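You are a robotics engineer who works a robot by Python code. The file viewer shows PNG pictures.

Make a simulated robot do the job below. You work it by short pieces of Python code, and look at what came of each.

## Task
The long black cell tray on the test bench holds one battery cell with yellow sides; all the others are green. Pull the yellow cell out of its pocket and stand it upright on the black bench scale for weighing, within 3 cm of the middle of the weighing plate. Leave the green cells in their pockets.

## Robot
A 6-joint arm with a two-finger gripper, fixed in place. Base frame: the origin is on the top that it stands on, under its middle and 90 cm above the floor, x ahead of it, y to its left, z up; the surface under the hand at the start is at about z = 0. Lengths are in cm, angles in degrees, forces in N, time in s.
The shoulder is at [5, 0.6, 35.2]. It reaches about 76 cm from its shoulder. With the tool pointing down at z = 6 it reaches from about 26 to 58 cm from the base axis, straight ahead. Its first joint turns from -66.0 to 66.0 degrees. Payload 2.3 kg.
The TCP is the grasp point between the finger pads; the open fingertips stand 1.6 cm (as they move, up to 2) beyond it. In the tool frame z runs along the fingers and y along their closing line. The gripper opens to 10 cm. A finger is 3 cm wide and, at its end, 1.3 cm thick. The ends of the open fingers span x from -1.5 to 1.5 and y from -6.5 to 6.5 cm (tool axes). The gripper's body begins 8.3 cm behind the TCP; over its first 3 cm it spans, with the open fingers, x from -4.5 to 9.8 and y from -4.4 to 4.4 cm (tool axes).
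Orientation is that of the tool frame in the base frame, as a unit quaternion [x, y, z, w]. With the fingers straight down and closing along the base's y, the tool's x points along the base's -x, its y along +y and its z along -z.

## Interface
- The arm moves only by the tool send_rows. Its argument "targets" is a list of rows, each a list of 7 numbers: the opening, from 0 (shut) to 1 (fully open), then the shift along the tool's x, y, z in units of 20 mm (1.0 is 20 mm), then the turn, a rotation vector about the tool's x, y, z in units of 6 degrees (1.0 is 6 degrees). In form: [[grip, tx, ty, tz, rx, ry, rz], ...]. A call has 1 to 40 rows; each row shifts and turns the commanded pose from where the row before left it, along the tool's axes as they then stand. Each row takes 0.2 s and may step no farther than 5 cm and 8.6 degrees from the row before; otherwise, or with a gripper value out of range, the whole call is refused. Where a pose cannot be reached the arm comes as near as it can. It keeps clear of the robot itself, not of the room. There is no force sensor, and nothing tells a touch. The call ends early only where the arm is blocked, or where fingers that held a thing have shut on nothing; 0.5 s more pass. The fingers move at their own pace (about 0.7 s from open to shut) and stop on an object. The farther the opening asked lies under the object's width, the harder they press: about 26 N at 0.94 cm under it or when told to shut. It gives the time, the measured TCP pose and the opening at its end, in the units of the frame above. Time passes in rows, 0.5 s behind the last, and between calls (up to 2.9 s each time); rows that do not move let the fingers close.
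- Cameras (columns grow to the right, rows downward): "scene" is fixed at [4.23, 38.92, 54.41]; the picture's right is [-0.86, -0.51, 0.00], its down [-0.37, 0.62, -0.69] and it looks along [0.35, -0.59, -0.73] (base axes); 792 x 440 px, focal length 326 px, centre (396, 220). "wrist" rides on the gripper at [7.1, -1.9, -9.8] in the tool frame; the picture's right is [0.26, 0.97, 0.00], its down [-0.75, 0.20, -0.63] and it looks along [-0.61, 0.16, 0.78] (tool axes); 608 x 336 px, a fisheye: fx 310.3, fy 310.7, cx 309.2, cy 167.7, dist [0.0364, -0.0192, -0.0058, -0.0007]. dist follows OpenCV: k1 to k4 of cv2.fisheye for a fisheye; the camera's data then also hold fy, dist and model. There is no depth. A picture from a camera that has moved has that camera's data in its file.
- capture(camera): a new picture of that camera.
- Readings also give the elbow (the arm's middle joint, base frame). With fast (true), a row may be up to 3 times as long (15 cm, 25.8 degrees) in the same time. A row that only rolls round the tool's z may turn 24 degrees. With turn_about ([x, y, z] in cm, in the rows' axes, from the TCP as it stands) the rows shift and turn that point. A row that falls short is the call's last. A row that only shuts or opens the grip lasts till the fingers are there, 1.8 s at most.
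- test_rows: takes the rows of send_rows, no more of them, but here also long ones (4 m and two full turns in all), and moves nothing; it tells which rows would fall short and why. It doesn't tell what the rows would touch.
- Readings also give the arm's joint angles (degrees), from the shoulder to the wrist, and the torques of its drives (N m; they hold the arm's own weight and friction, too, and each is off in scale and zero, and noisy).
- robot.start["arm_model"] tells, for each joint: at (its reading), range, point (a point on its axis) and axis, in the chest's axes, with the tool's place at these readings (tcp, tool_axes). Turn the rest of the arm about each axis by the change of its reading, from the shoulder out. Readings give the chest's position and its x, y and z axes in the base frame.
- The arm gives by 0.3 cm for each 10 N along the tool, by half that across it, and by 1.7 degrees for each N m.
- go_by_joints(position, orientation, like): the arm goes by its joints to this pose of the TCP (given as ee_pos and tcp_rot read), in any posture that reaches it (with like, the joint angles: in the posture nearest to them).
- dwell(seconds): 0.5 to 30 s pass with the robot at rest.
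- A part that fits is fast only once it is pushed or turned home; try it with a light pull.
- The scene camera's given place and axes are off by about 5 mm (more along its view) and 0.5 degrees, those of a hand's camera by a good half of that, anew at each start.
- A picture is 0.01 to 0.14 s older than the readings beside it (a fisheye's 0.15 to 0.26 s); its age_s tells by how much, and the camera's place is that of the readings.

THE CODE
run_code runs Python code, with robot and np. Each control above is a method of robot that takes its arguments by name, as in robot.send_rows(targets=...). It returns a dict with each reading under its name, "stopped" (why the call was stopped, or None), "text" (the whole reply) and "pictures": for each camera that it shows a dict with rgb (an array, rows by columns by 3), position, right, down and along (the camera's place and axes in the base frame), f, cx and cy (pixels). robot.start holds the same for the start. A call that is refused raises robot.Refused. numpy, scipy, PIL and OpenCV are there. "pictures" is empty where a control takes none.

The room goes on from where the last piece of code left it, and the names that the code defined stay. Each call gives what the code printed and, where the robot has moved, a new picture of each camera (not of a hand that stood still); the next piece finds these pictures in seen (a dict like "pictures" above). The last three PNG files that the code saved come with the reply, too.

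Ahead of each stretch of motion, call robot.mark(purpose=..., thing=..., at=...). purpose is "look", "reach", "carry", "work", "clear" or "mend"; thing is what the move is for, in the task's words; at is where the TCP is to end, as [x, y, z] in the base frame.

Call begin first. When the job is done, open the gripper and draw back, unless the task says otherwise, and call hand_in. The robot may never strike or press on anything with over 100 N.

Request:
begin()

```text
The code runs in /workdir/runs/start0.
clock: 0.0
ee_pos: [37.59, 4.62, 27.58]
tcp_rot: [0.0, 1.0, -0.001, 0.0]
width: 10.0
joint angles: [-7.1, 19.6, 0.0, 109.8, 0.0, 50.6, 7.1]
joint torques: [-1.59, -8.28, 0.17, -1.78, 0.04, 0.06, 0.0]
elbow: [17.36, 2.16, 62.42]
chest position: [0.0, 0.05, 35.2]
chest axes: [[1.0, 0.0, 0.0], [0.0, 1.0, 0.0], [0.0, 0.0, 1.0]]
at 0 s; pictures: scene, wrist
```

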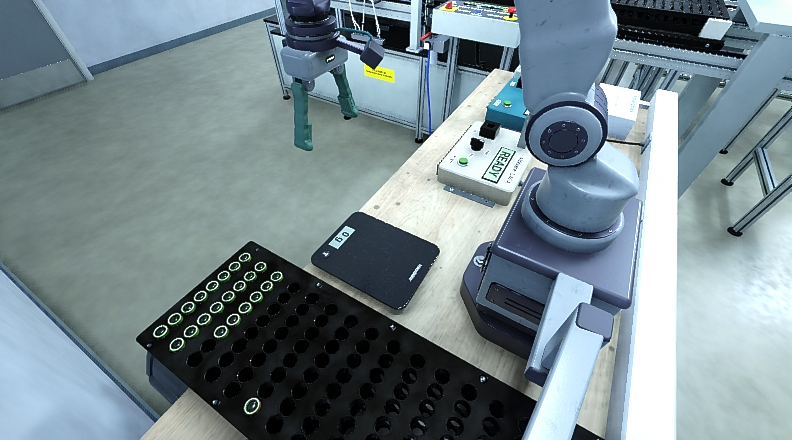

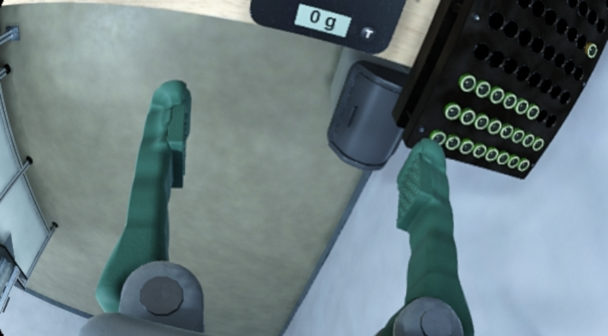

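```python
import cv2
from PIL import Image
S=robot.start
for k,v in S.items():
    if k!='pictures': print(k,v)
for c,p in S['pictures'].items():
    print(c,{k:v for k,v in p.items() if k!='rgb'})
def crop(p,x0,y0,x1,y1,s,name):
    im=Image.fromarray(p['rgb'][y0:y1,x0:x1]).resize(((x1-x0)*s,(y1-y0)*s),Image.BICUBIC); im.save(name)
sc=S['pictures']['scene'];wr=S['pictures']['wrist']
crop(sc,120,230,340,440,5,'a.png')
crop(sc,290,190,470,340,6,'b.png')
crop(wr,400,0,608,190,5,'c.png')
```

```text
stopped None
text clock: 0.0
ee_pos: [37.59, 4.62, 27.58]
tcp_rot: [0.0, 1.0, -0.001, 0.0]
width: 10.0
joint angles: [-7.1, 19.6, 0.0, 109.8, 0.0, 50.6, 7.1]
joint torques: [-1.59, -8.28, 0.17, -1.78, 0.04, 0.06, 0.0]
elbow: [17.36, 2.16, 62.42]
chest position: [0.0, 0.05, 35.2]
chest axes: [[1.0, 0.0, 0.0], [0.0, 1.0, 0.0], [0.0, 0.0, 1.0]]
clock 0.0
ee_pos [37.59, 4.62, 27.58]
tcp_rot [0.0, 1.0, -0.001, 0.0]
width 10.0
joint angles [-7.1, 19.6, 0.0, 109.8, 0.0, 50.6, 7.1]
joint torques [-1.59, -8.28, 0.17, -1.78, 0.04, 0.06, 0.0]
elbow [17.36, 2.16, 62.42]
chest position [0.0, 0.05, 35.2]
chest axes [[1.0, 0.0, 0.0], [0.0, 1.0, 0.0], [0.0, 0.0, 1.0]]
arm_model {'at': [-7.07, 19.63, 0.0, 109.76, 0.02, 50.6, 7.05], 'range': [[-64.0, 64.0], [-84.0, 118.0], [0.0, 0.0], [2.0, 147.0], [-164.0, 164.0], [-115.0, 115.0], [-172.0, 172.0]], 'point': [[0.0, 0.0, -11.2], [4.96, 0.62, 0.0], [7.93, 0.98, 8.39], [17.3, 2.15, 27.1], [24.9, 3.09, 24.18], [37.58, 4.66, 13.69], [37.58, 4.66, 7.39]], 'axis': [[0.0, 0.0, -1.0], [-0.1231, 0.9924, 0.0], [0.0, 0.0, 0.0], [-0.1231, 0.9924, 0.0], [0.7669, 0.0952, -0.6347], [-0.1229, 0.9924, 0.0002], [0.0001, 0.0002, -1.0]], 'slides': [False, False, False, False, False, False, False], 'tcp': [37.58, 4.67, -7.61], 'tool_axes': [[-1.0, -0.0002, -0.0001],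 [-0.0002, 1.0, 0.0002], [0.0001, 0.0002, -1.0]]}
scene {'position': array([ 4.23, 38.92, 54.41]), 'right': array([-0.8583, -0.5131,  0.    ]), 'down': array([-0.373 ,  0.624 , -0.6867]), 'along': array([ 0.3523, -0.5894, -0.727 ]), 'f': 325.8, 'cx': 396.0, 'cy': 220.0, 'age_s': 0.09}
wrist {'position': array([30.51,  2.98, 37.38]), 'right': array([-2.582e-01,  9.661e-01, -1.000e-04]), 'down': array([0.7511, 0.2007, 0.629 ]), 'along': array([ 0.6076,  0.1623, -0.7775]), 'f': 310.3, 'cx': 309.2, 'cy': 167.7, 'fy': 310.7, 'dist': array([ 0.0364, -0.0192, -0.0058, -0.0007]), 'model': 'fisheye', 'age_s': 0.226}
at 0 s; pictures: a.png, b.png, c.png
```

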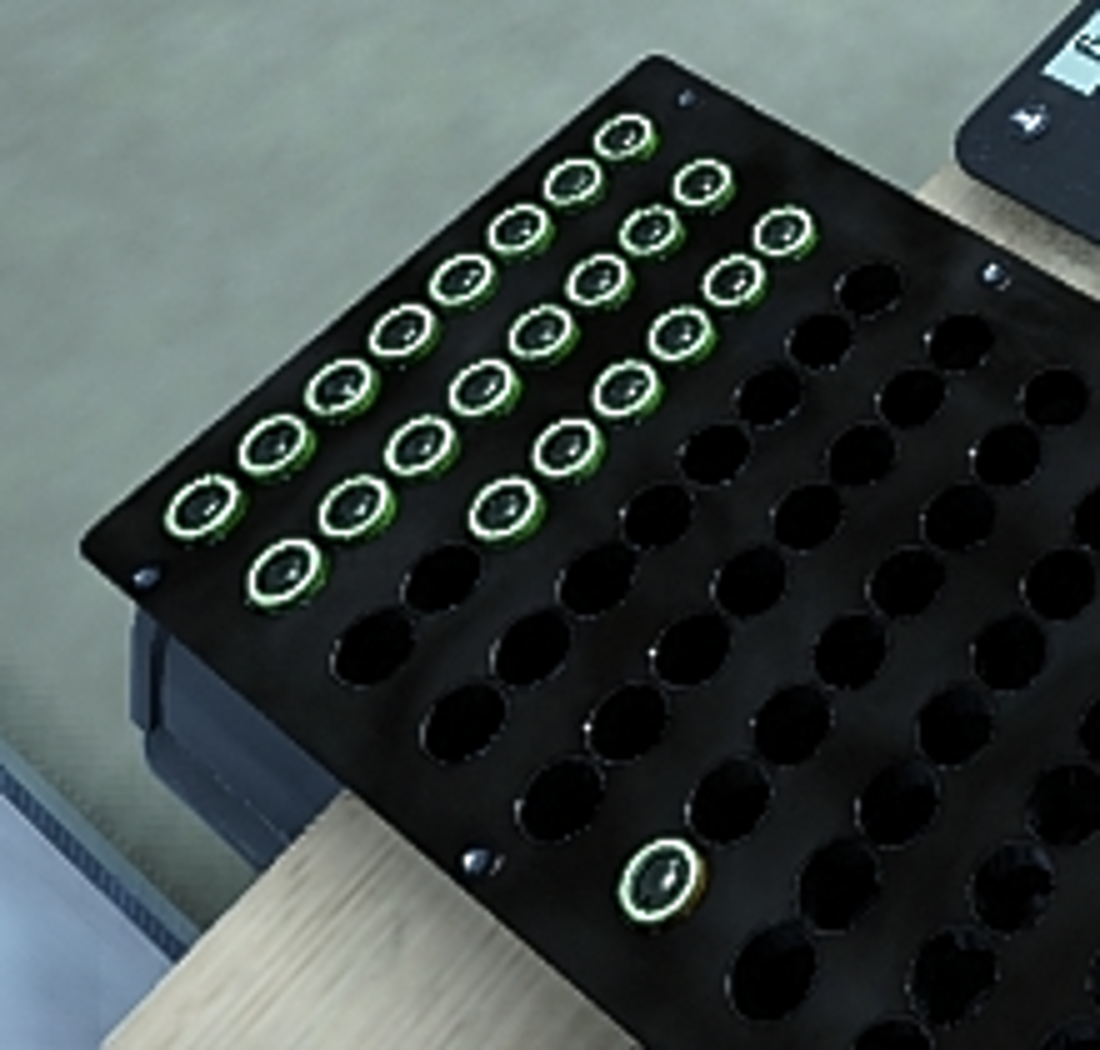

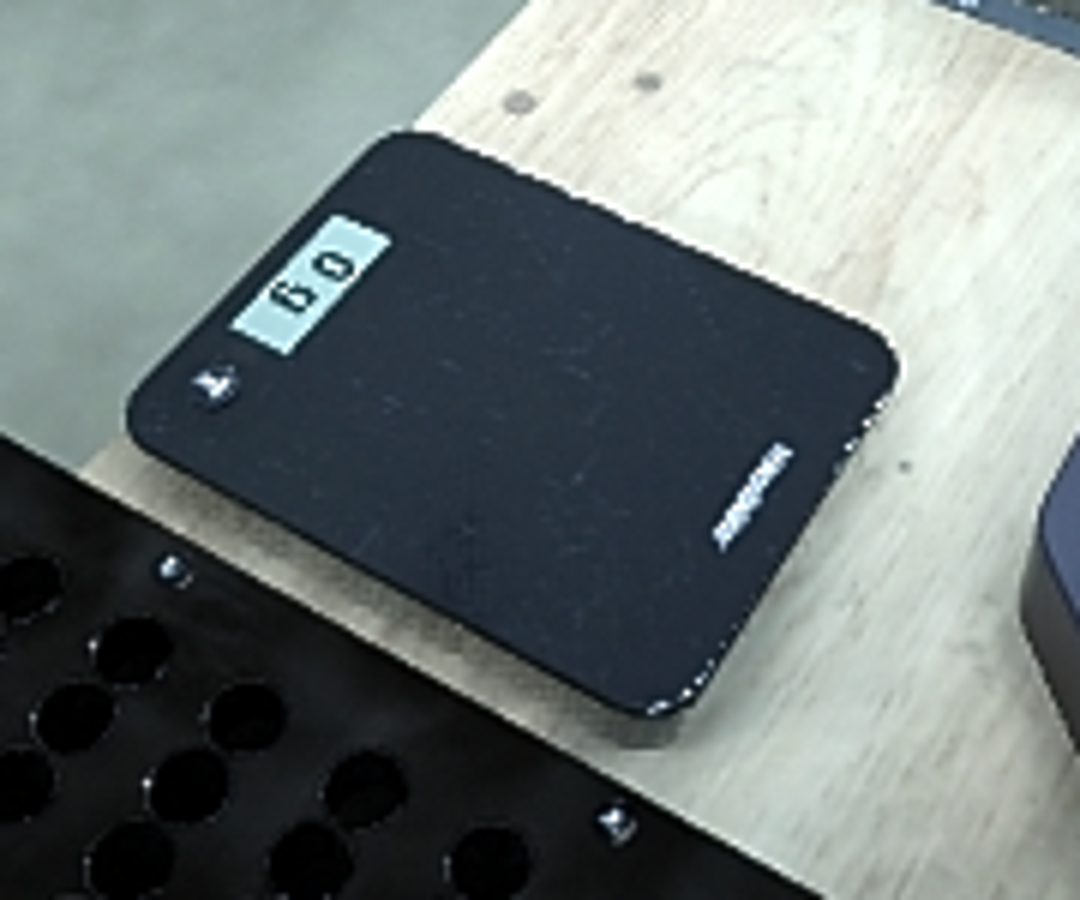

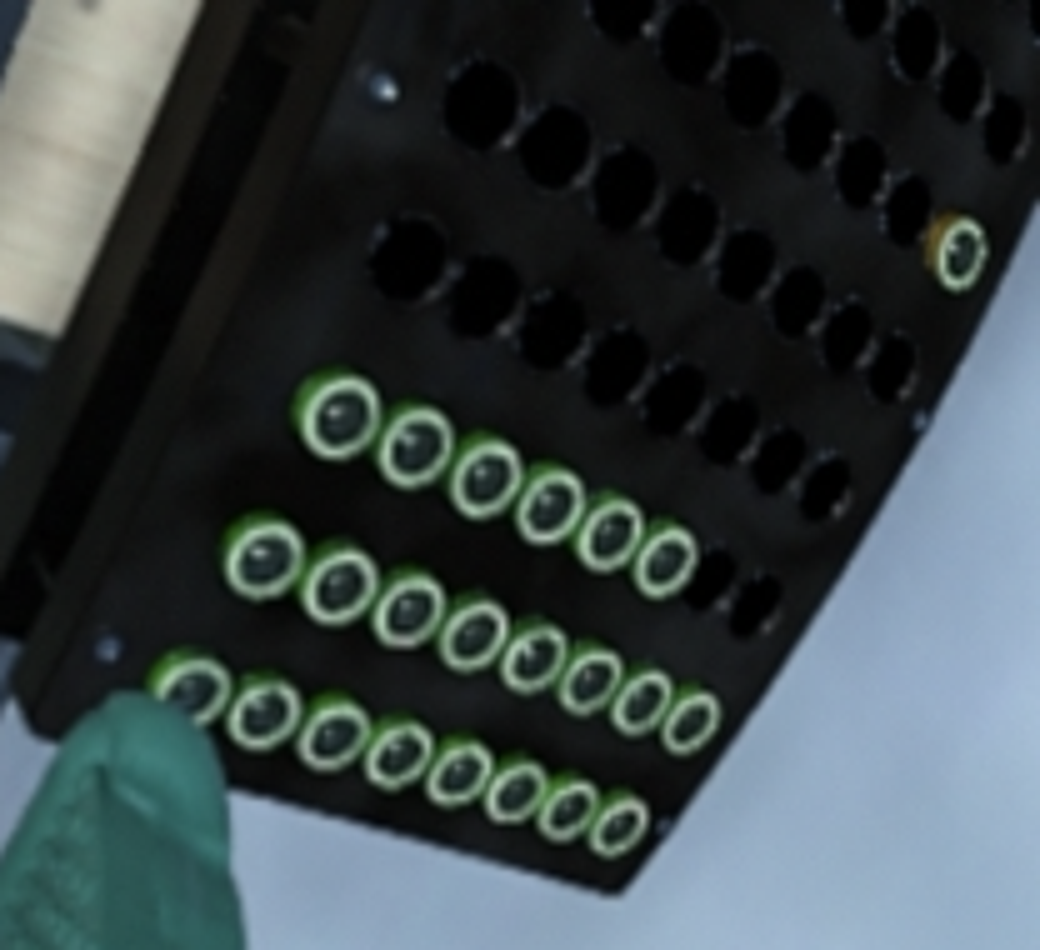

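```python
from scipy.spatial.transform import Rotation as Rot
def ray(p,u,v):
    if p.get('model')=='fisheye':
        K=np.array([[p['f'],0,p['cx']],[0,p['fy'],p['cy']],[0,0,1]])
        xy=cv2.fisheye.undistortPoints(np.array([[[u,v]]],float),K,np.array(p['dist'],float))[0,0]
    else: xy=[(u-p['cx'])/p['f'],(v-p['cy'])/p['f']]
    d=np.array(p['right'])*xy[0]+np.array(p['down'])*xy[1]+np.array(p['along'])
    return np.array(p['position'],float),d/np.linalg.norm(d)
def proj(p,X):
    X=np.atleast_2d(X)-p['position']
    c=np.stack([X@p['right'],X@p['down'],X@p['along']],1)
    if p.get('model')=='fisheye':
        r=np.hypot(c[:,0],c[:,1]);th=np.arctan2(r,c[:,2]);k=p['dist']
        td=th*(1+k[0]*th**2+k[1]*th**4+k[2]*th**6+k[3]*th**8)
        return np.stack([p['cx']+p['f']*td*c[:,0]/r,p['cy']+p['fy']*td*c[:,1]/r],1)
    return np.stack([p['cx']+p['f']*c[:,0]/c[:,2],p['cy']+p['f']*c[:,1]/c[:,2]],1)
def tri(*rs):
    A=np.zeros((3,3));b=np.zeros(3)
    for o,d in rs:
        M=np.eye(3)-np.outer(d,d);A+=M;b+=M@o
    X=np.linalg.solve(A,b)
    return X.round(2),[round(np.linalg.norm(np.cross(X-o,d)),2) for o,d in rs]
def onz(p,u,v,z):
    o,d=ray(p,u,v);return (o+d*(z-o[2])/d[2]).round(2)
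A=lambda x,y:(120+x/5-.5,230+y/5-.5)
B=lambda x,y:(290+x/6-.5,190+y/6-.5)
C=lambda x,y:(400+x/5-.5,y/5-.5)
pairs={'yellow':((658,880),(961,254)),'g31':((782,230),(340,416)),'g36':((503,509),(666,561)),'g21':((702,182),(263,562)),'g28':((283,572),(692,720)),'g18':((202,508),(620,824)),'screw1':((993,273),(385,88)),'screw0':((686,98),(107,647)),'screw2':((478,861),(922,420)),'screw3':((146,576),(665,826)),'corner':((80,546),(620,897))}
for k,(a,c) in pairs.items(): print(k,tri(ray(sc,*A(*a)),ray(wr,*C(*c))))
crop(wr,230,0,430,80,5,'a.png')
im=sc['rgb'].astype(float)/255
Image.fromarray((im**0.45*255).astype('uint8')).resize((1584,880),Image.BICUBIC).save('b.png')
im=wr['rgb'].astype(float)/255
Image.fromarray((im**0.45*255).astype('uint8')).resize((1216,672),Image.BICUBIC).save('c.png')
```

```text
yellow (array([26.08, 38.69,  7.67]), [np.float64(0.04), np.float64(0.04)])
g31 (array([37.54, 22.74,  7.95]), [np.float64(0.0), np.float64(0.0)])
g36 (array([37.58, 34.11,  7.79]), [np.float64(0.02), np.float64(0.02)])
g21 (array([41.39, 22.73,  7.95]), [np.float64(0.03), np.float64(0.03)])
g28 (array([41.41, 38.63,  7.78]), [np.float64(0.07), np.float64(0.07)])
g18 (array([45.23, 38.67,  7.77]), [np.float64(0.08), np.float64(0.08)])
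screw1 (array([30.54, 20.32,  7.72]), [np.float64(0.09), np.float64(0.09)])
screw0 (array([44.82, 20.28,  7.68]), [np.float64(0.06), np.float64(0.06)])
screw2 (array([30.55, 40.78,  7.42]), [np.float64(0.04), np.float64(0.04)])
screw3 (array([44.91, 40.74,  7.54]), [np.float64(0.07), np.float64(0.07)])
corner (array([47.7 , 41.24,  7.34]), [np.float64(0.01), np.float64(0.01)])
at 0 s; pictures: a.png, b.png, c.png
```

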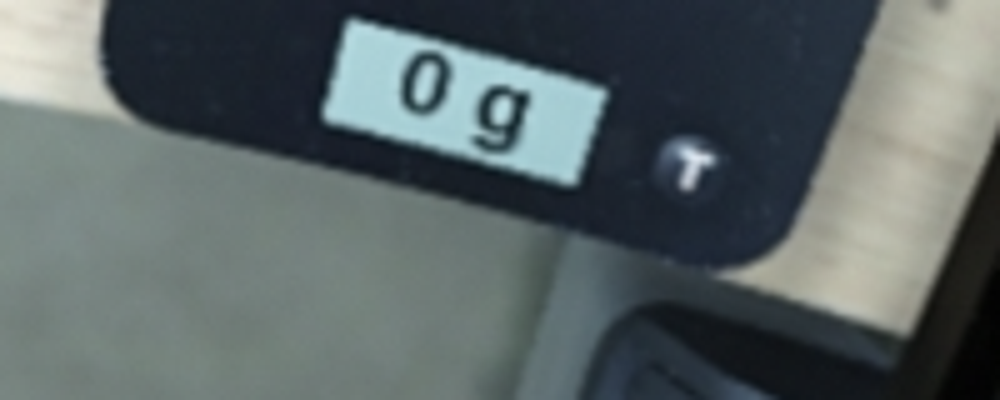

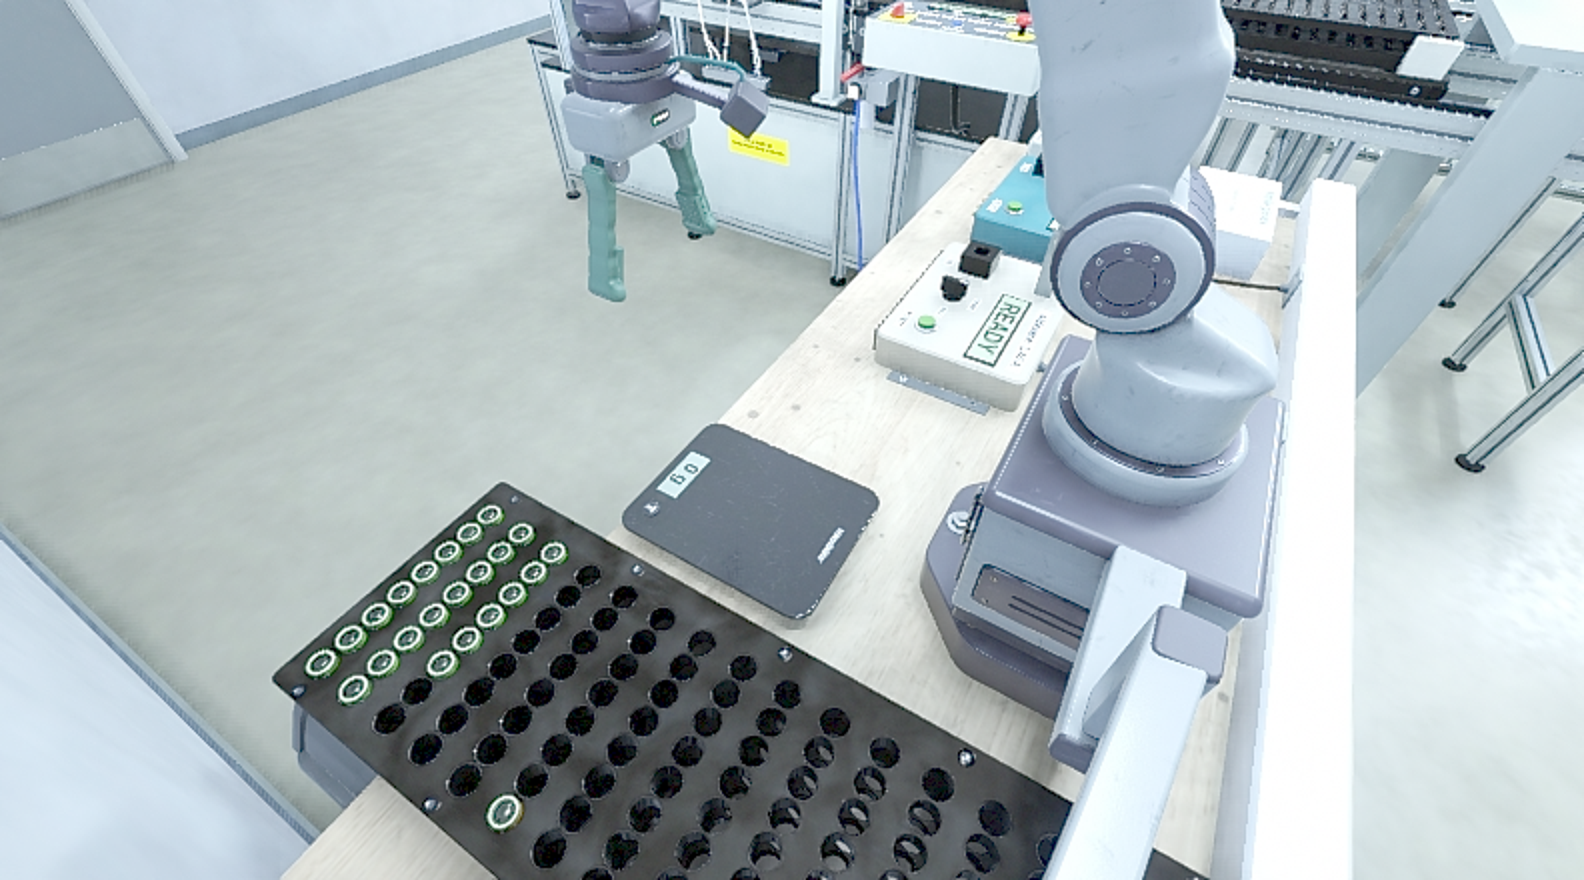

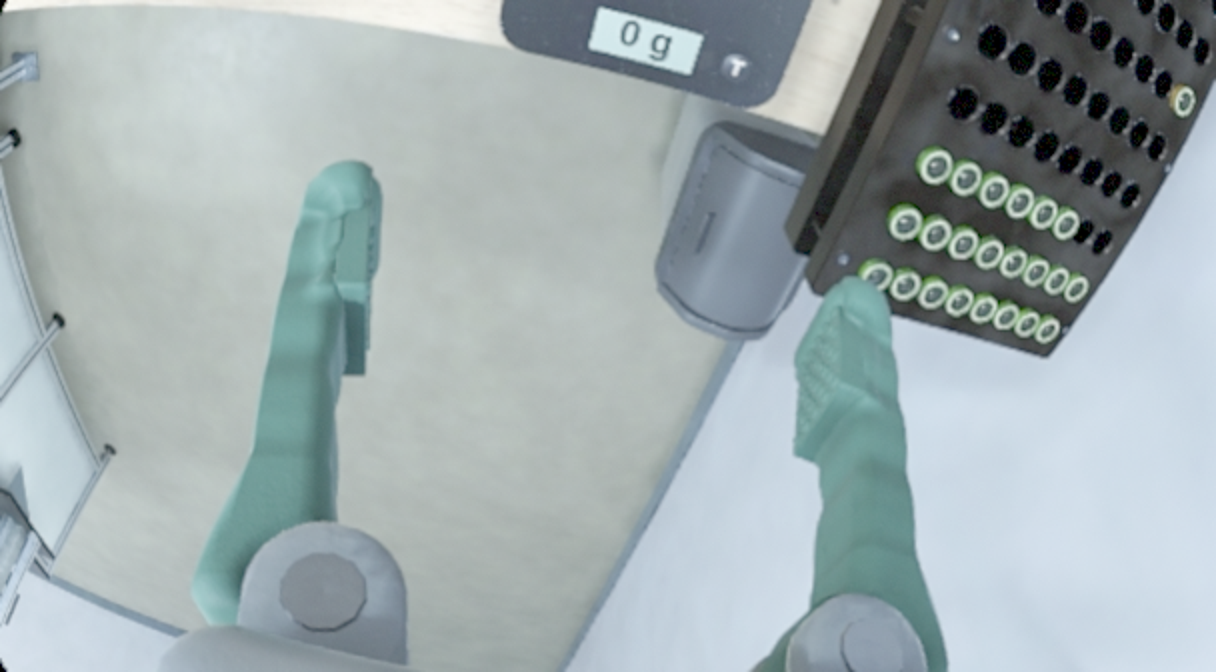

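```python
D=lambda x,y:(230+x/5-.5,y/5-.5)
for k,(b,d) in {'T':((215,384),(692,170)),'d1':((333,213),(322,120)),'d2':((392,238),(348,17)),'d3':((287,356),(609,91)),'d4':((229,325),(579,187))}.items():
    print(k,tri(ray(sc,*B(*b)),ray(wr,*D(*d))))
for z in (2,2.5,3):
    print(z,[onz(sc,*B(*b),z) for b in [(398,114),(918,343),(665,738),(106,420)]])
crop(sc,235,390,270,425,24,'a.png')
crop(wr,575,33,608,66,24,'b.png')
```

```text
T (array([37.27, 11.72,  1.91]), [np.float64(0.13), np.float64(0.13)])
d1 (array([38.55,  3.33,  1.84]), [np.float64(0.04), np.float64(0.04)])
d2 (array([36.03,  3.27,  1.87]), [np.float64(0.11), np.float64(0.11)])
d3 (array([36.12,  9.36,  1.61]), [np.float64(0.13), np.float64(0.13)])
d4 (array([38.51,  9.39,  1.81]), [np.float64(0.07), np.float64(0.07)])
2 [array([39.38, -1.96,  2.  ]), array([17.56, -2.  ,  2.  ]), array([17.59, 15.1 ,  2.  ]), array([39.23, 14.74,  2.  ])]
2.5 [array([39.04, -1.57,  2.5 ]), array([17.44, -1.61,  2.5 ]), array([17.46, 15.33,  2.5 ]), array([38.9 , 14.97,  2.5 ])]
3 [array([38.71, -1.18,  3.  ]), array([17.31, -1.22,  3.  ]), array([17.33, 15.55,  3.  ]), array([38.56, 15.2 ,  3.  ])]
at 0 s; pictures: a.png, b.png
```

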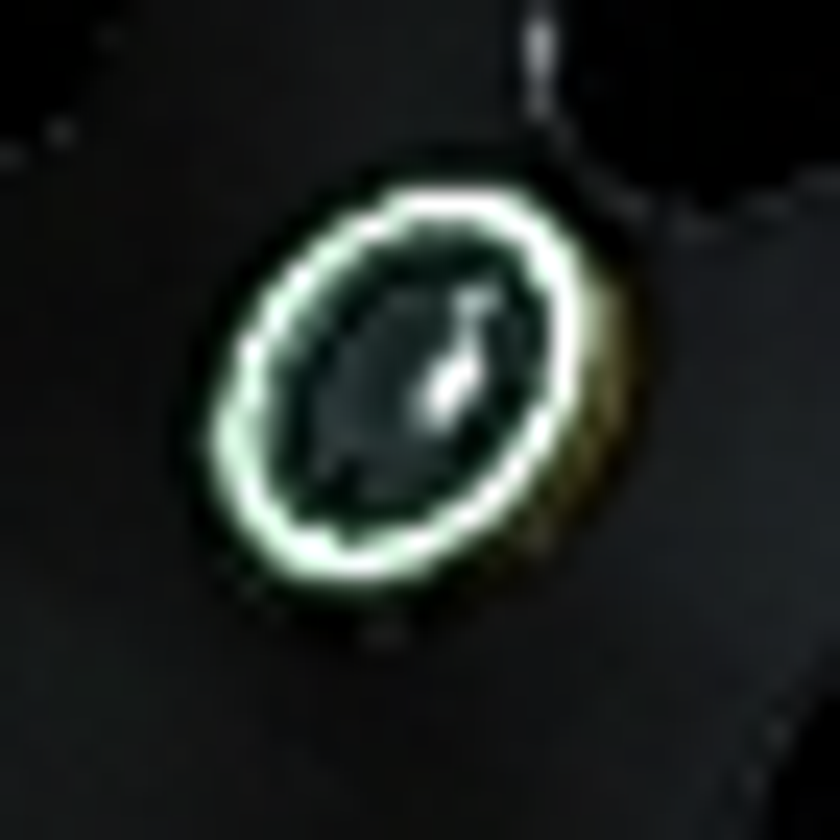

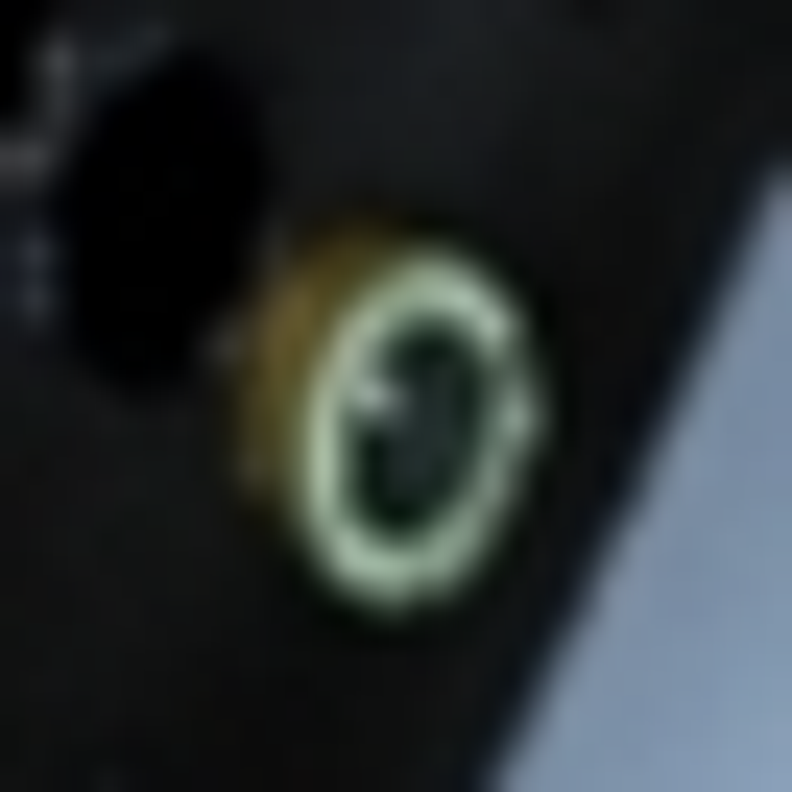

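```python
R0=Rot.from_quat([0,1,0,0])
def Ryaw(a): return Rot.from_euler('z',a,degrees=True)*R0
cmd={'p':np.array(S['ee_pos'],float),'R':Rot.from_quat(S['tcp_rot']),'g':1.0}
def rows_for(poses):
    p,R=cmd['p'].copy(),cmd['R'];rows=[]
    for (q,Q,g) in poses:
        t=R.inv().apply(q-p)/2.0; r=np.degrees((R.inv()*Q).as_rotvec())/6
        rows.append([float(g),*map(float,t),*map(float,r)]);p,R=np.array(q,float),Q
    return rows
def line(q,Q,g,n):
    q=np.array(q,float);rv=(cmd['R'].inv()*Q).as_rotvec();out=[]
    for i in range(1,n+1):
        t=i/n;s=t*t*(3-2*t)
        out.append((cmd['p']+(q-cmd['p'])*s,cmd['R']*Rot.from_rotvec(rv*s),cmd['g']+(g-cmd['g'])*s))
    return out
log=[]
def go(poses):
    r=robot.send_rows(targets=rows_for(poses))
    cmd['p'],cmd['R'],cmd['g']=np.array(poses[-1][0],float),poses[-1][1],poses[-1][2]
    print(r['text']);print('stopped',r['stopped'],'cmd',cmd['p']);log.append(r);return r
P=line([26.1,38.7,15.5],Ryaw(35),0.36,14)
chk=P+[(np.array([26.1,38.7,9.0]),Ryaw(35),.3),(np.array([26.1,38.7,18.0]),Ryaw(35),.3),(np.array([28.4,6.5,18.0]),Ryaw(10),.3),(np.array([28.4,6.5,9.0]),Ryaw(10),.3)]
t=robot.test_rows(targets=rows_for(chk));print(t['text'])
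```

```text
every row is in reach
at 0 s; pictures: scene, wrist
```

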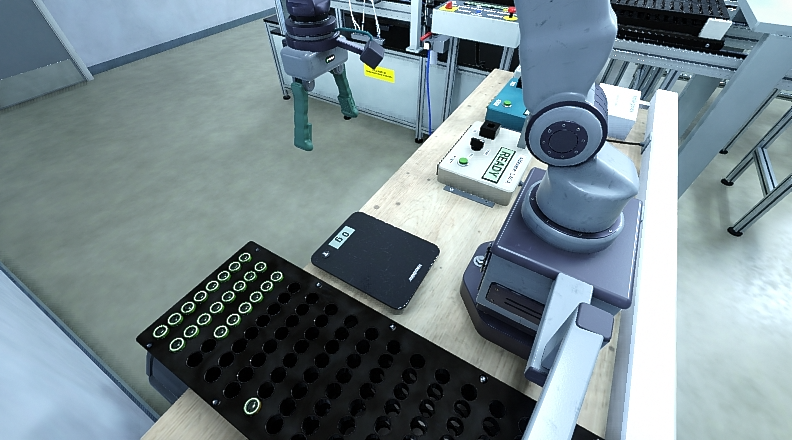

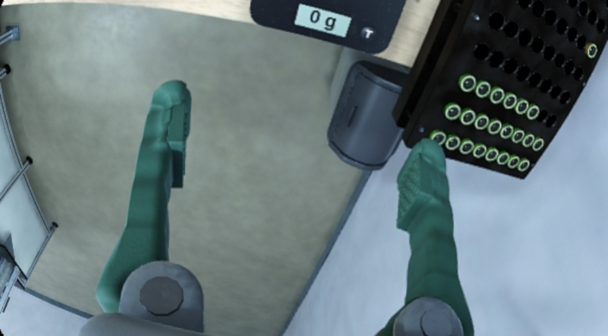

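```python
robot.mark(purpose="reach",thing="yellow cell",at=[26.1,38.7,9.1])
r1=go(P)
```

```text
clock: 3.2
ee_pos: [26.01, 38.73, 15.72]
tcp_rot: [-0.301, 0.954, 0.0, 0.002]
width: 3.68
joint angles: [-56.2, 47.2, 0.0, 91.4, 0.0, 41.2, 21.2]
joint torques: [-1.25, -12.49, 0.16, -1.29, 0.11, -0.06, -0.06]
elbow: [16.21, 23.86, 53.42]
joints allow a turn about the tool's z of: [150.0, -190.0]
chest position: [0.0, 0.05, 35.2]
chest axes: [[1.0, 0.0, 0.0], [0.0, 1.0, 0.0], [0.0, 0.0, 1.0]]
stopped None cmd [26.1 38.7 15.5]
at 3 s; pictures: scene, wrist
```

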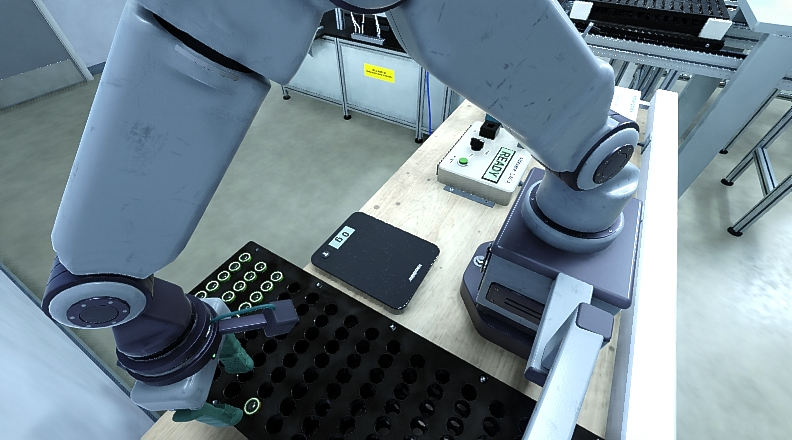

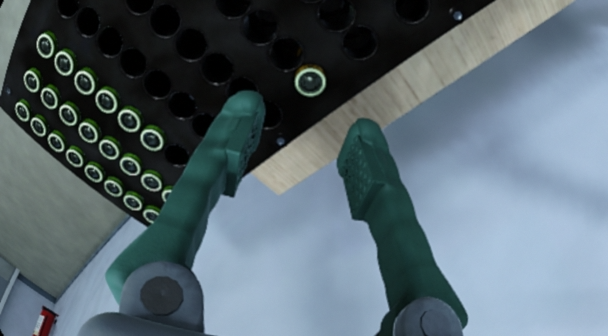

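```python
s1=seen['scene'];w1=seen['wrist']
print({k:v for k,v in w1.items() if k!='rgb'})
def cropg(p,x0,y0,x1,y1,s,name,g=.55):
    im=((p['rgb'][y0:y1,x0:x1]/255.)**g*255).astype('uint8')
    Image.fromarray(im).resize(((x1-x0)*s,(y1-y0)*s),Image.BICUBIC).save(name)
cropg(w1,200,20,420,230,5,'a.png')
cropg(s1,160,330,290,440,8,'b.png')
cropg(w1,0,0,220,230,5,'c.png')
c=robot.capture(camera='wrist');print(c['text'])
```

```text
{'position': array([21.3 , 33.27, 25.33]), 'right': array([-0.7657,  0.6432, -0.0013]), 'down': array([0.4978, 0.594 , 0.632 ]), 'along': array([ 0.4072,  0.4833, -0.775 ]), 'f': 310.3, 'cx': 309.2, 'cy': 167.7, 'fy': 310.7, 'dist': array([ 0.0364, -0.0192, -0.0058, -0.0007]), 'model': 'fisheye', 'age_s': 0.215}
taken
at 3 s; pictures: a.png, b.png, c.png
```

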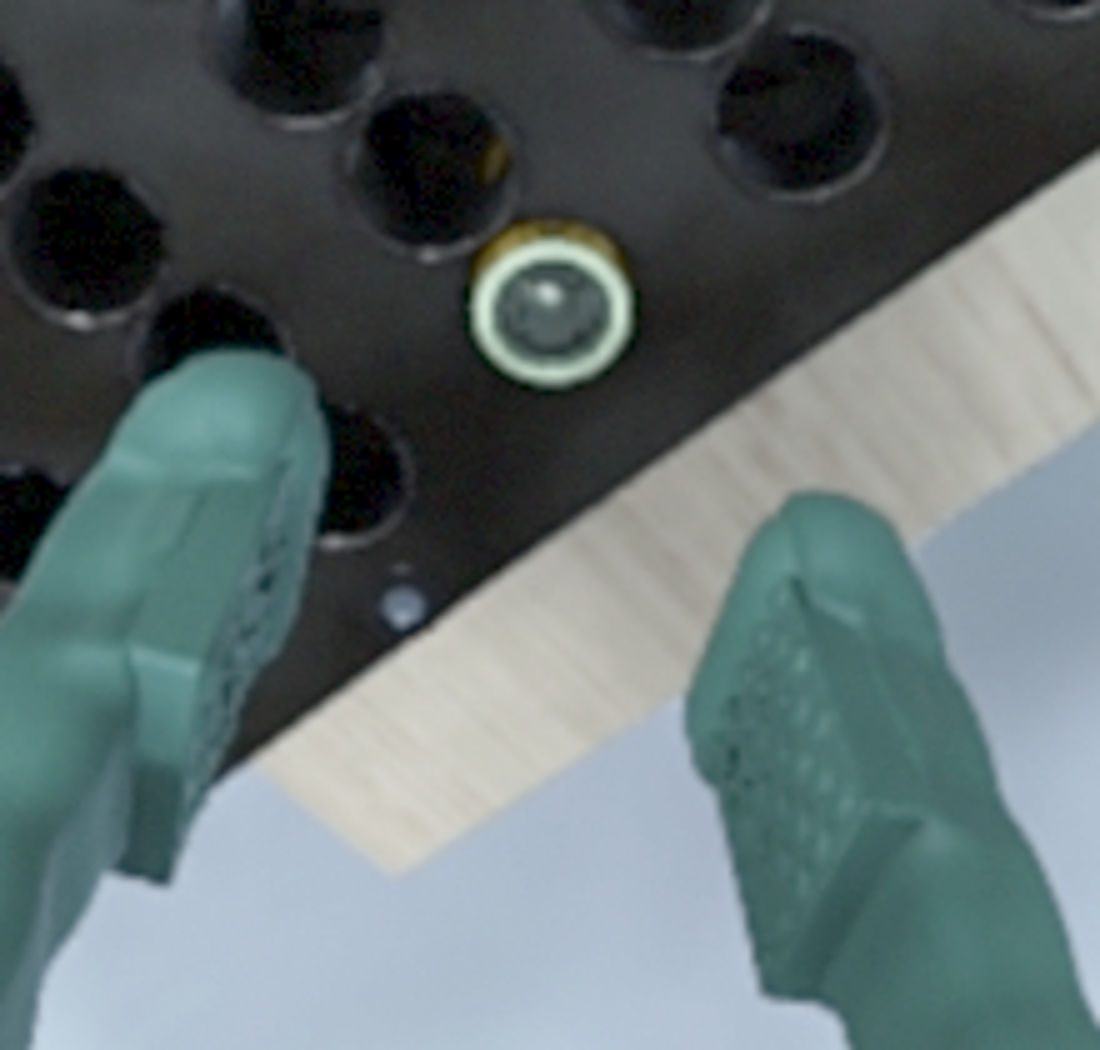

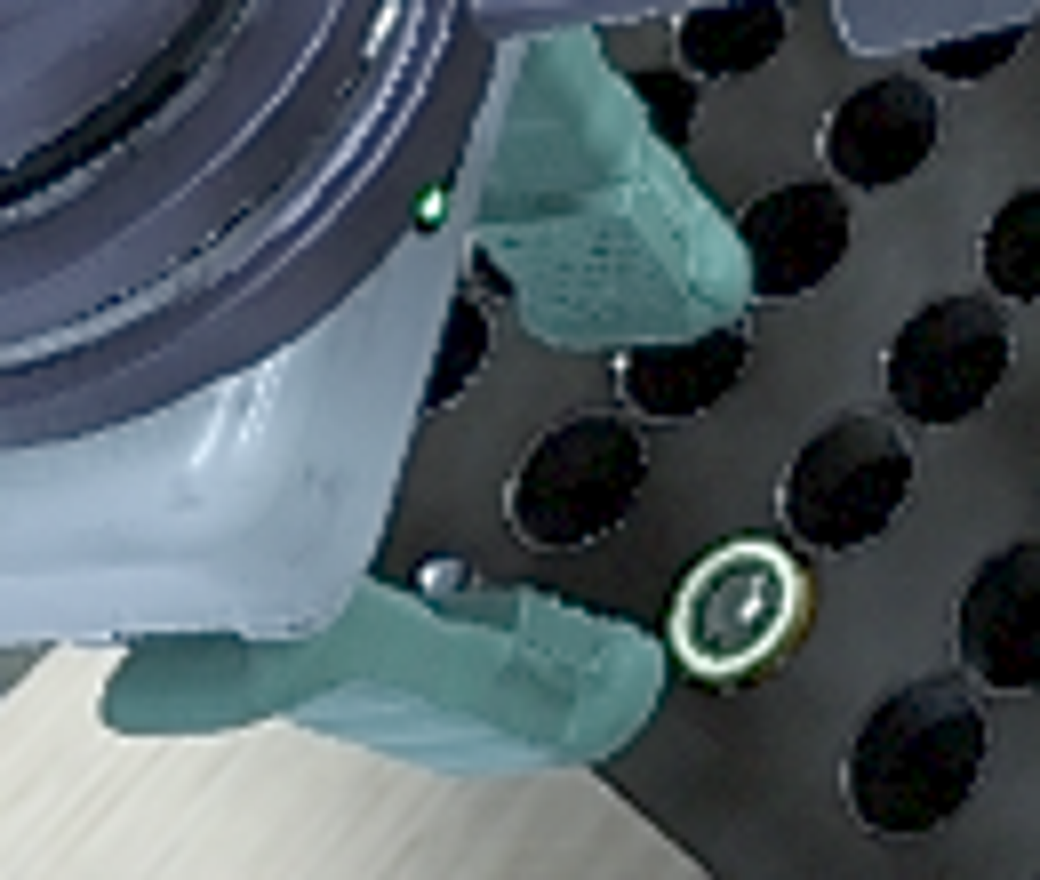

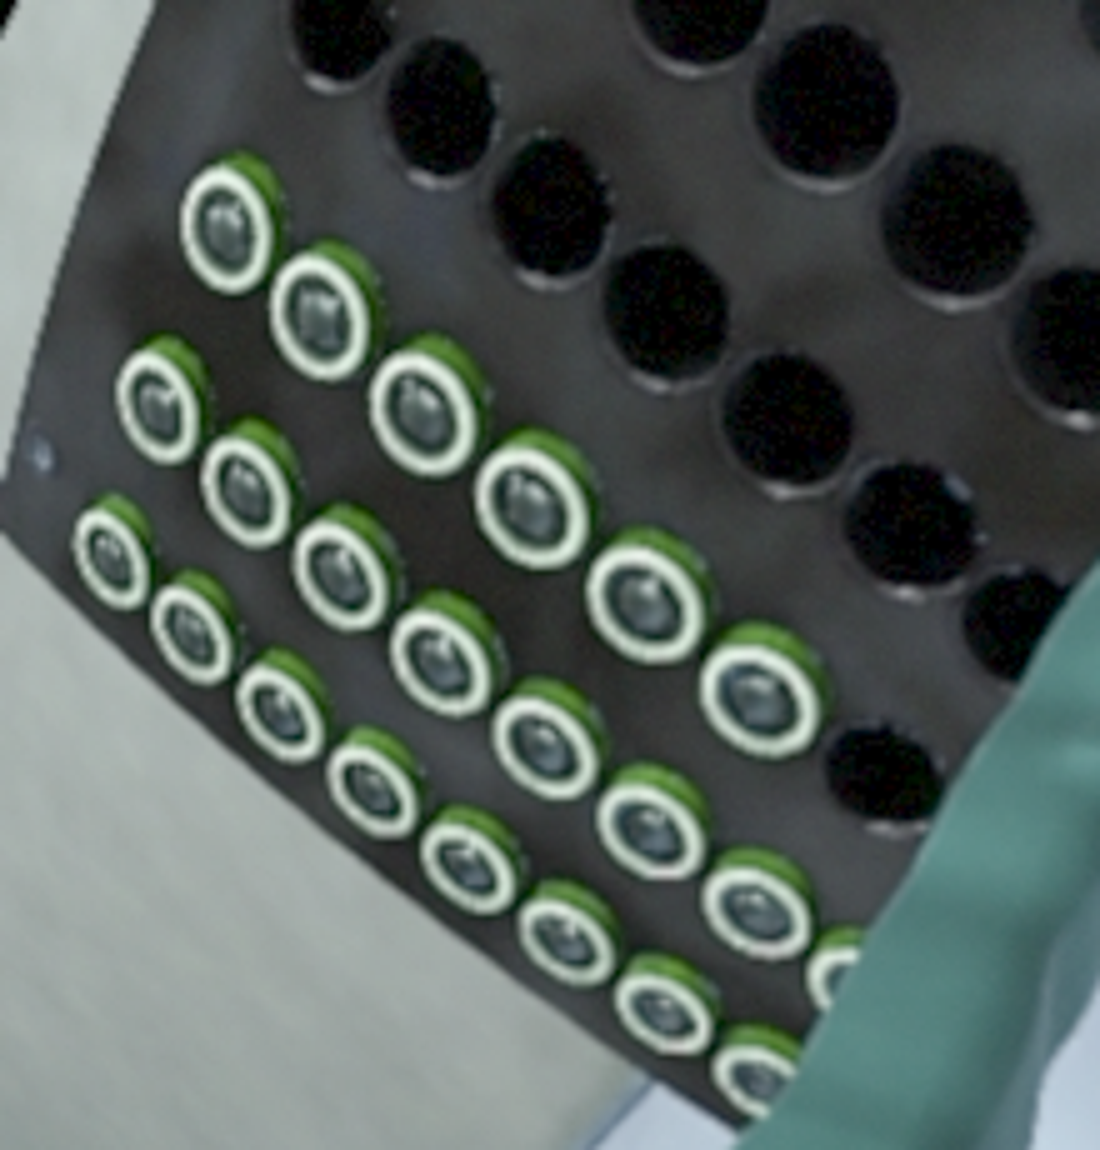

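```python
from scipy.ndimage import map_coordinates,gaussian_filter
from scipy.optimize import minimize,least_squares
ang=np.linspace(0,2*np.pi,48,endpoint=False);circ=np.stack([np.cos(ang),np.sin(ang),0*ang],1)
def ringfit(p,X,rad=0.78,span=0.7):
    g=gaussian_filter(p['rgb'].astype(float).min(2),0.6)
    def f(v):
        uv=proj(p,np.array([v[0],v[1],X[2]])+(v[2] if len(v)>2 else rad)*circ);return -np.sqrt(np.maximum(map_coordinates(g,[uv[:,1],uv[:,0]],order=1),0)).mean()
    b=min(((f([X[0]+a,X[1]+c]),X[0]+a,X[1]+c) for a in np.arange(-span,span+.01,.1) for c in np.arange(-span,span+.01,.1)))
    o=minimize(f,[b[1],b[2],rad],method='Nelder-Mead',options={'initial_simplex':np.array([b[1],b[2],rad])+np.vstack([np.zeros(3),np.eye(3)*.04]),'xatol':1e-3})
    return proj(p,[o.x[0],o.x[1],X[2]])[0],o.x,-o.fun
cells=[(0,j) for j in range(8)]+[(1,j) for j in range(8)]+[(2,j) for j in range(6)]+[(5,7)]
G=lambda i,j:np.array([45.23-3.83*i,22.73+2.275*j,7.8])
obs=[]
def addview(name,p,skip=()):
    for ij in cells:
        if ij in skip: continue
        uv,x,q=ringfit(p,G(*ij));obs.append((name,p,ij,uv))
        if ij in [(0,1),(2,0),(2,5),(5,7)]:print(name,ij,uv.round(1),x.round(2),round(q,1))
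addview('s',sc);addview('w',wr,[(0,0)]);addview('w',w1,[(0,7),(1,7)])
def adj(p,d):
    M=np.stack([p['right'],p['down'],p['along']],1);q=dict(p);q['position']=p['position']+M@d[:3]
    N=M@Rot.from_rotvec(np.radians(d[3:6])).as_matrix();q['right'],q['down'],q['along']=N.T;return q
def grid(v,i,j):
    a=np.radians(v[3]);d=np.array([-(i-5)*v[4],(j-7)*v[5]])
    return np.array([v[0]+np.cos(a)*d[0]-np.sin(a)*d[1],v[1]+np.sin(a)*d[0]+np.cos(a)*d[1],v[2]])
def res(v):
    r=[]
    for n,p,ij,uv in obs: r+=list((proj(adj(p,v[6:12] if n=='s' else v[12:18]),grid(v,*ij))[0]-uv)/0.3)
    r+=list(v[6:12]/np.array([.3,.3,.5,.3,.3,.3]))+list(v[12:18]/np.array([.17,.17,.28,.17,.17,.17]))
    return np.array(r)
o=least_squares(res,np.r_[26.1,38.7,7.8,0,3.83,2.275,np.zeros(12)]);V=o.x
print(V.round(3));print(np.sqrt(np.diag(np.linalg.inv(o.jac.T@o.jac))).round(3));print(np.std(o.fun[:-12])*.3)
```

```text
s (0, 1) [234.  265.8] [45.36 24.97  0.83] 12.3
s (2, 0) [276.  275.8] [37.6  22.72  0.83] 12.5
s (2, 5) [220.1 331.1] [37.62 34.09  0.83] 13.0
s (5, 7) [251.5 405.2] [25.97 38.63  0.84] 13.1
w (0, 1) [452.5 142.7] [45.28 25.15  0.8 ] 10.9
w (2, 0) [467.8  83.3] [37.63 22.91  0.83] 11.2
w (2, 5) [532.8 112.1] [37.6  34.14  0.81] 11.1
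w (5, 7) [591.8  50.4] [26.14 38.61  0.8 ] 10.6
w (0, 1) [ 37.5 126.5] [45.48 25.71  0.83] 11.8
w (2, 0) [44.3 45.6] [37.76 23.5   0.83] 12.6
w (2, 5) [151.1 139.8] [37.73 34.7   0.83] 12.4
w (5, 7) [309.8  82.1] [26.18 39.1   0.82] 11.9
[ 2.5884e+01  3.9234e+01  7.7860e+00 -8.4000e-02  3.8710e+00  2.2640e+00
 -2.7400e-01  3.4900e-01 -1.7100e-01 -1.6500e-01 -2.7000e-02 -3.0000e-03
  2.7200e-01 -2.6000e-02 -2.8500e-01  4.5000e-02 -2.1000e-02  3.2700e-01]
[0.168 0.171 0.247 0.122 0.014 0.009 0.182 0.206 0.194 0.163 0.157 0.158
 0.111 0.149 0.228 0.079 0.088 0.092]
0.15641306166665853
at 3 s; pictures: none, as the robot has not moved
```

```python
def totool(r,X): return Rot.from_quat(r['tcp_rot']).inv().apply(np.array(X)-np.array(r['ee_pos']))
def fromtool(r,X): return Rot.from_quat(r['tcp_rot']).apply(np.array(X,float))+np.array(r['ee_pos'])
w1b=c['pictures']['wrist'];print(w1b['position'],ringfit(w1b,G(5,7)))
print(r1['pictures'].keys(), [ (k,v) for k,v in c.items() if k not in('pictures',)])
E=lambda x,y:(200+x/5-.5,20+y/5-.5)
F=lambda x,y:(160+x/8-.5,330+y/8-.5)
print('cam in tool',totool(r1,w1['position']),totool(r1,adj(w1,V[12:18])['position']))
for nm,pp in (('raw',w1),('adj',adj(w1,V[12:18]))):
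  for k,(l,rr) in {'padnear':((198,662),(865,808)),'padfar':((168,884),(762,992)),'tipnear':((287,462),(797,580))}.items():
    o1,d1=ray(pp,*E(*l));o2,d2=ray(pp,*E(*rr));Ri=Rot.from_quat(r1['tcp_rot']).inv()
    ot=totool(r1,o1);d1=Ri.apply(d1);d2=Ri.apply(d2)
    xs=-1.5 if 'far' in k else 1.5
    for x in (xs*.8,xs):
        a=ot+d1*(x-ot[0])/d1[0];b=ot+d2*(x-ot[0])/d2[0];print(nm,k,a.round(2),b.round(2),'mid',((a+b)/2)[1].round(2))
for nm,pw,ps in (('raw',w1,s1),('adj',adj(w1,V[12:18]),adj(s1,V[6:12]))):
  for k,(e,f) in {'Lpad':((198,662),(622,212)),'Rpad':((865,808),(525,590)),'Ltip':((287,462),(688,295))}.items():
    X,e_=tri(ray(pw,*E(*e)),ray(ps,*F(*f)));print(nm,k,totool(r1,X).round(2),e_)
```

```text
[21.3  33.27 25.33] (array([309.8611923,  82.0842961]), array([26.17764371, 39.10352446,  0.82321421]), np.float64(11.815893402294165))
dict_keys([]) [('stopped', None), ('text', 'taken'), ('taken', '')]
cam in tool [ 6.95393294 -1.77987021 -9.63445269] [ 7.21697469 -1.56927327 -9.83967816]
raw padnear [ 1.2  -2.41 -2.22] [ 1.2   1.86 -2.29] mid -0.28
raw padnear [ 1.5  -2.38 -2.6 ] [ 1.5   1.67 -2.68] mid -0.36
raw padfar [-1.2  -2.44 -1.75] [-1.2   2.1  -1.73] mid -0.17
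raw padfar [-1.5  -2.46 -1.46] [-1.5   2.24 -1.44] mid -0.11
raw tipnear [ 1.2  -2.22  0.34] [1.2  1.74 0.32] mid -0.24
raw tipnear [ 1.5  -2.2  -0.18] [ 1.5   1.56 -0.2 ] mid -0.32
adj padnear [ 1.2  -2.24 -2.05] [ 1.2   2.23 -2.17] mid -0.01
adj padnear [ 1.5  -2.2  -2.44] [ 1.5   2.04 -2.55] mid -0.08
adj padfar [-1.2  -2.27 -1.67] [-1.2   2.42 -1.68] mid 0.08
adj padfar [-1.5  -2.29 -1.38] [-1.5   2.56 -1.39] mid 0.13
adj tipnear [ 1.2  -2.03  0.63] [1.2  2.12 0.56] mid 0.05
adj tipnear [ 1.5  -2.01  0.11] [1.5  1.93 0.05] mid -0.04
raw Lpad [ 1.2  -2.4  -2.18] [np.float64(0.02), np.float64(0.02)]
raw Rpad [ 0.91  2.14 -1.75] [np.float64(0.12), np.float64(0.12)]
raw Ltip [ 1.26 -2.2   0.37] [np.float64(0.07), np.float64(0.07)]
adj Lpad [ 0.46 -2.32 -1.08] [np.float64(0.01), np.float64(0.01)]
adj Rpad [ 0.61  2.6  -1.42] [np.float64(0.0), np.float64(0.0)]
adj Ltip [ 0.58 -2.09  1.65] [np.float64(0.04), np.float64(0.04)]
at 3 s; pictures: none, as the robot has not moved
```

```python
Mw0=np.stack([wr['right'],wr['down'],wr['along']],1)
Mct=R0.as_matrix().T@Mw0   # camera axes in tool frame
CT=np.array([7.1,-1.9,-9.8])
def toolpose(p):
    M=np.stack([p['right'],p['down'],p['along']],1);Rt=M@Mct.T
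    return p['position']-Rt@CT,Rt
print(toolpose(wr)[0],toolpose(w1)[0])
def overlay(p,box,s,polys,name,g=.6):
    x0,y0,x1,y1=box
    im=((p['rgb'][y0:y1,x0:x1]/255.)**g*255).astype('uint8');im=cv2.resize(im,None,fx=s,fy=s,interpolation=cv2.INTER_CUBIC)
    for pp,X,col in polys:
        uv=(proj(pp,X)-[x0,y0]+.5)*s;cv2.polylines(im,[uv.round().astype(np.int32)],True,col,1,cv2.LINE_AA)
    Image.fromarray(im).save(name)
def tips(p,yi,yo,z):
    t,Rt=toolpose(p)
    return [np.array([[-1.5,sg*yi,z],[1.5,sg*yi,z],[1.5,sg*yo,z],[-1.5,sg*yo,z]])@Rt.T+t for sg in(1,-1)]
T=tips(wr,5,6.5,1.6)
overlay(sc,(275,50,375,160),10,[(sc,X,(255,0,0)) for X in T]+[(adj(sc,V[6:12]),X,(0,0,255)) for X in T],'a.png',1)
overlay(wr,(120,50,480,250),4,[(wr,X,(255,0,0)) for X in T]+[(adj(wr,V[12:]),X,(0,0,255)) for X in T],'b.png')
T=tips(w1,1.84,3.14,1.95)
overlay(w1,(200,60,420,230),5,[(w1,X,(255,0,0)) for X in T]+[(adj(w1,V[12:]),X,(0,0,255)) for X in T],'c.png')
```

```text
[37.60923087  4.8797584  27.5788891 ] [26.05826821 38.92129552 15.55813947]
at 3 s; pictures: a.png, b.png, c.png
```

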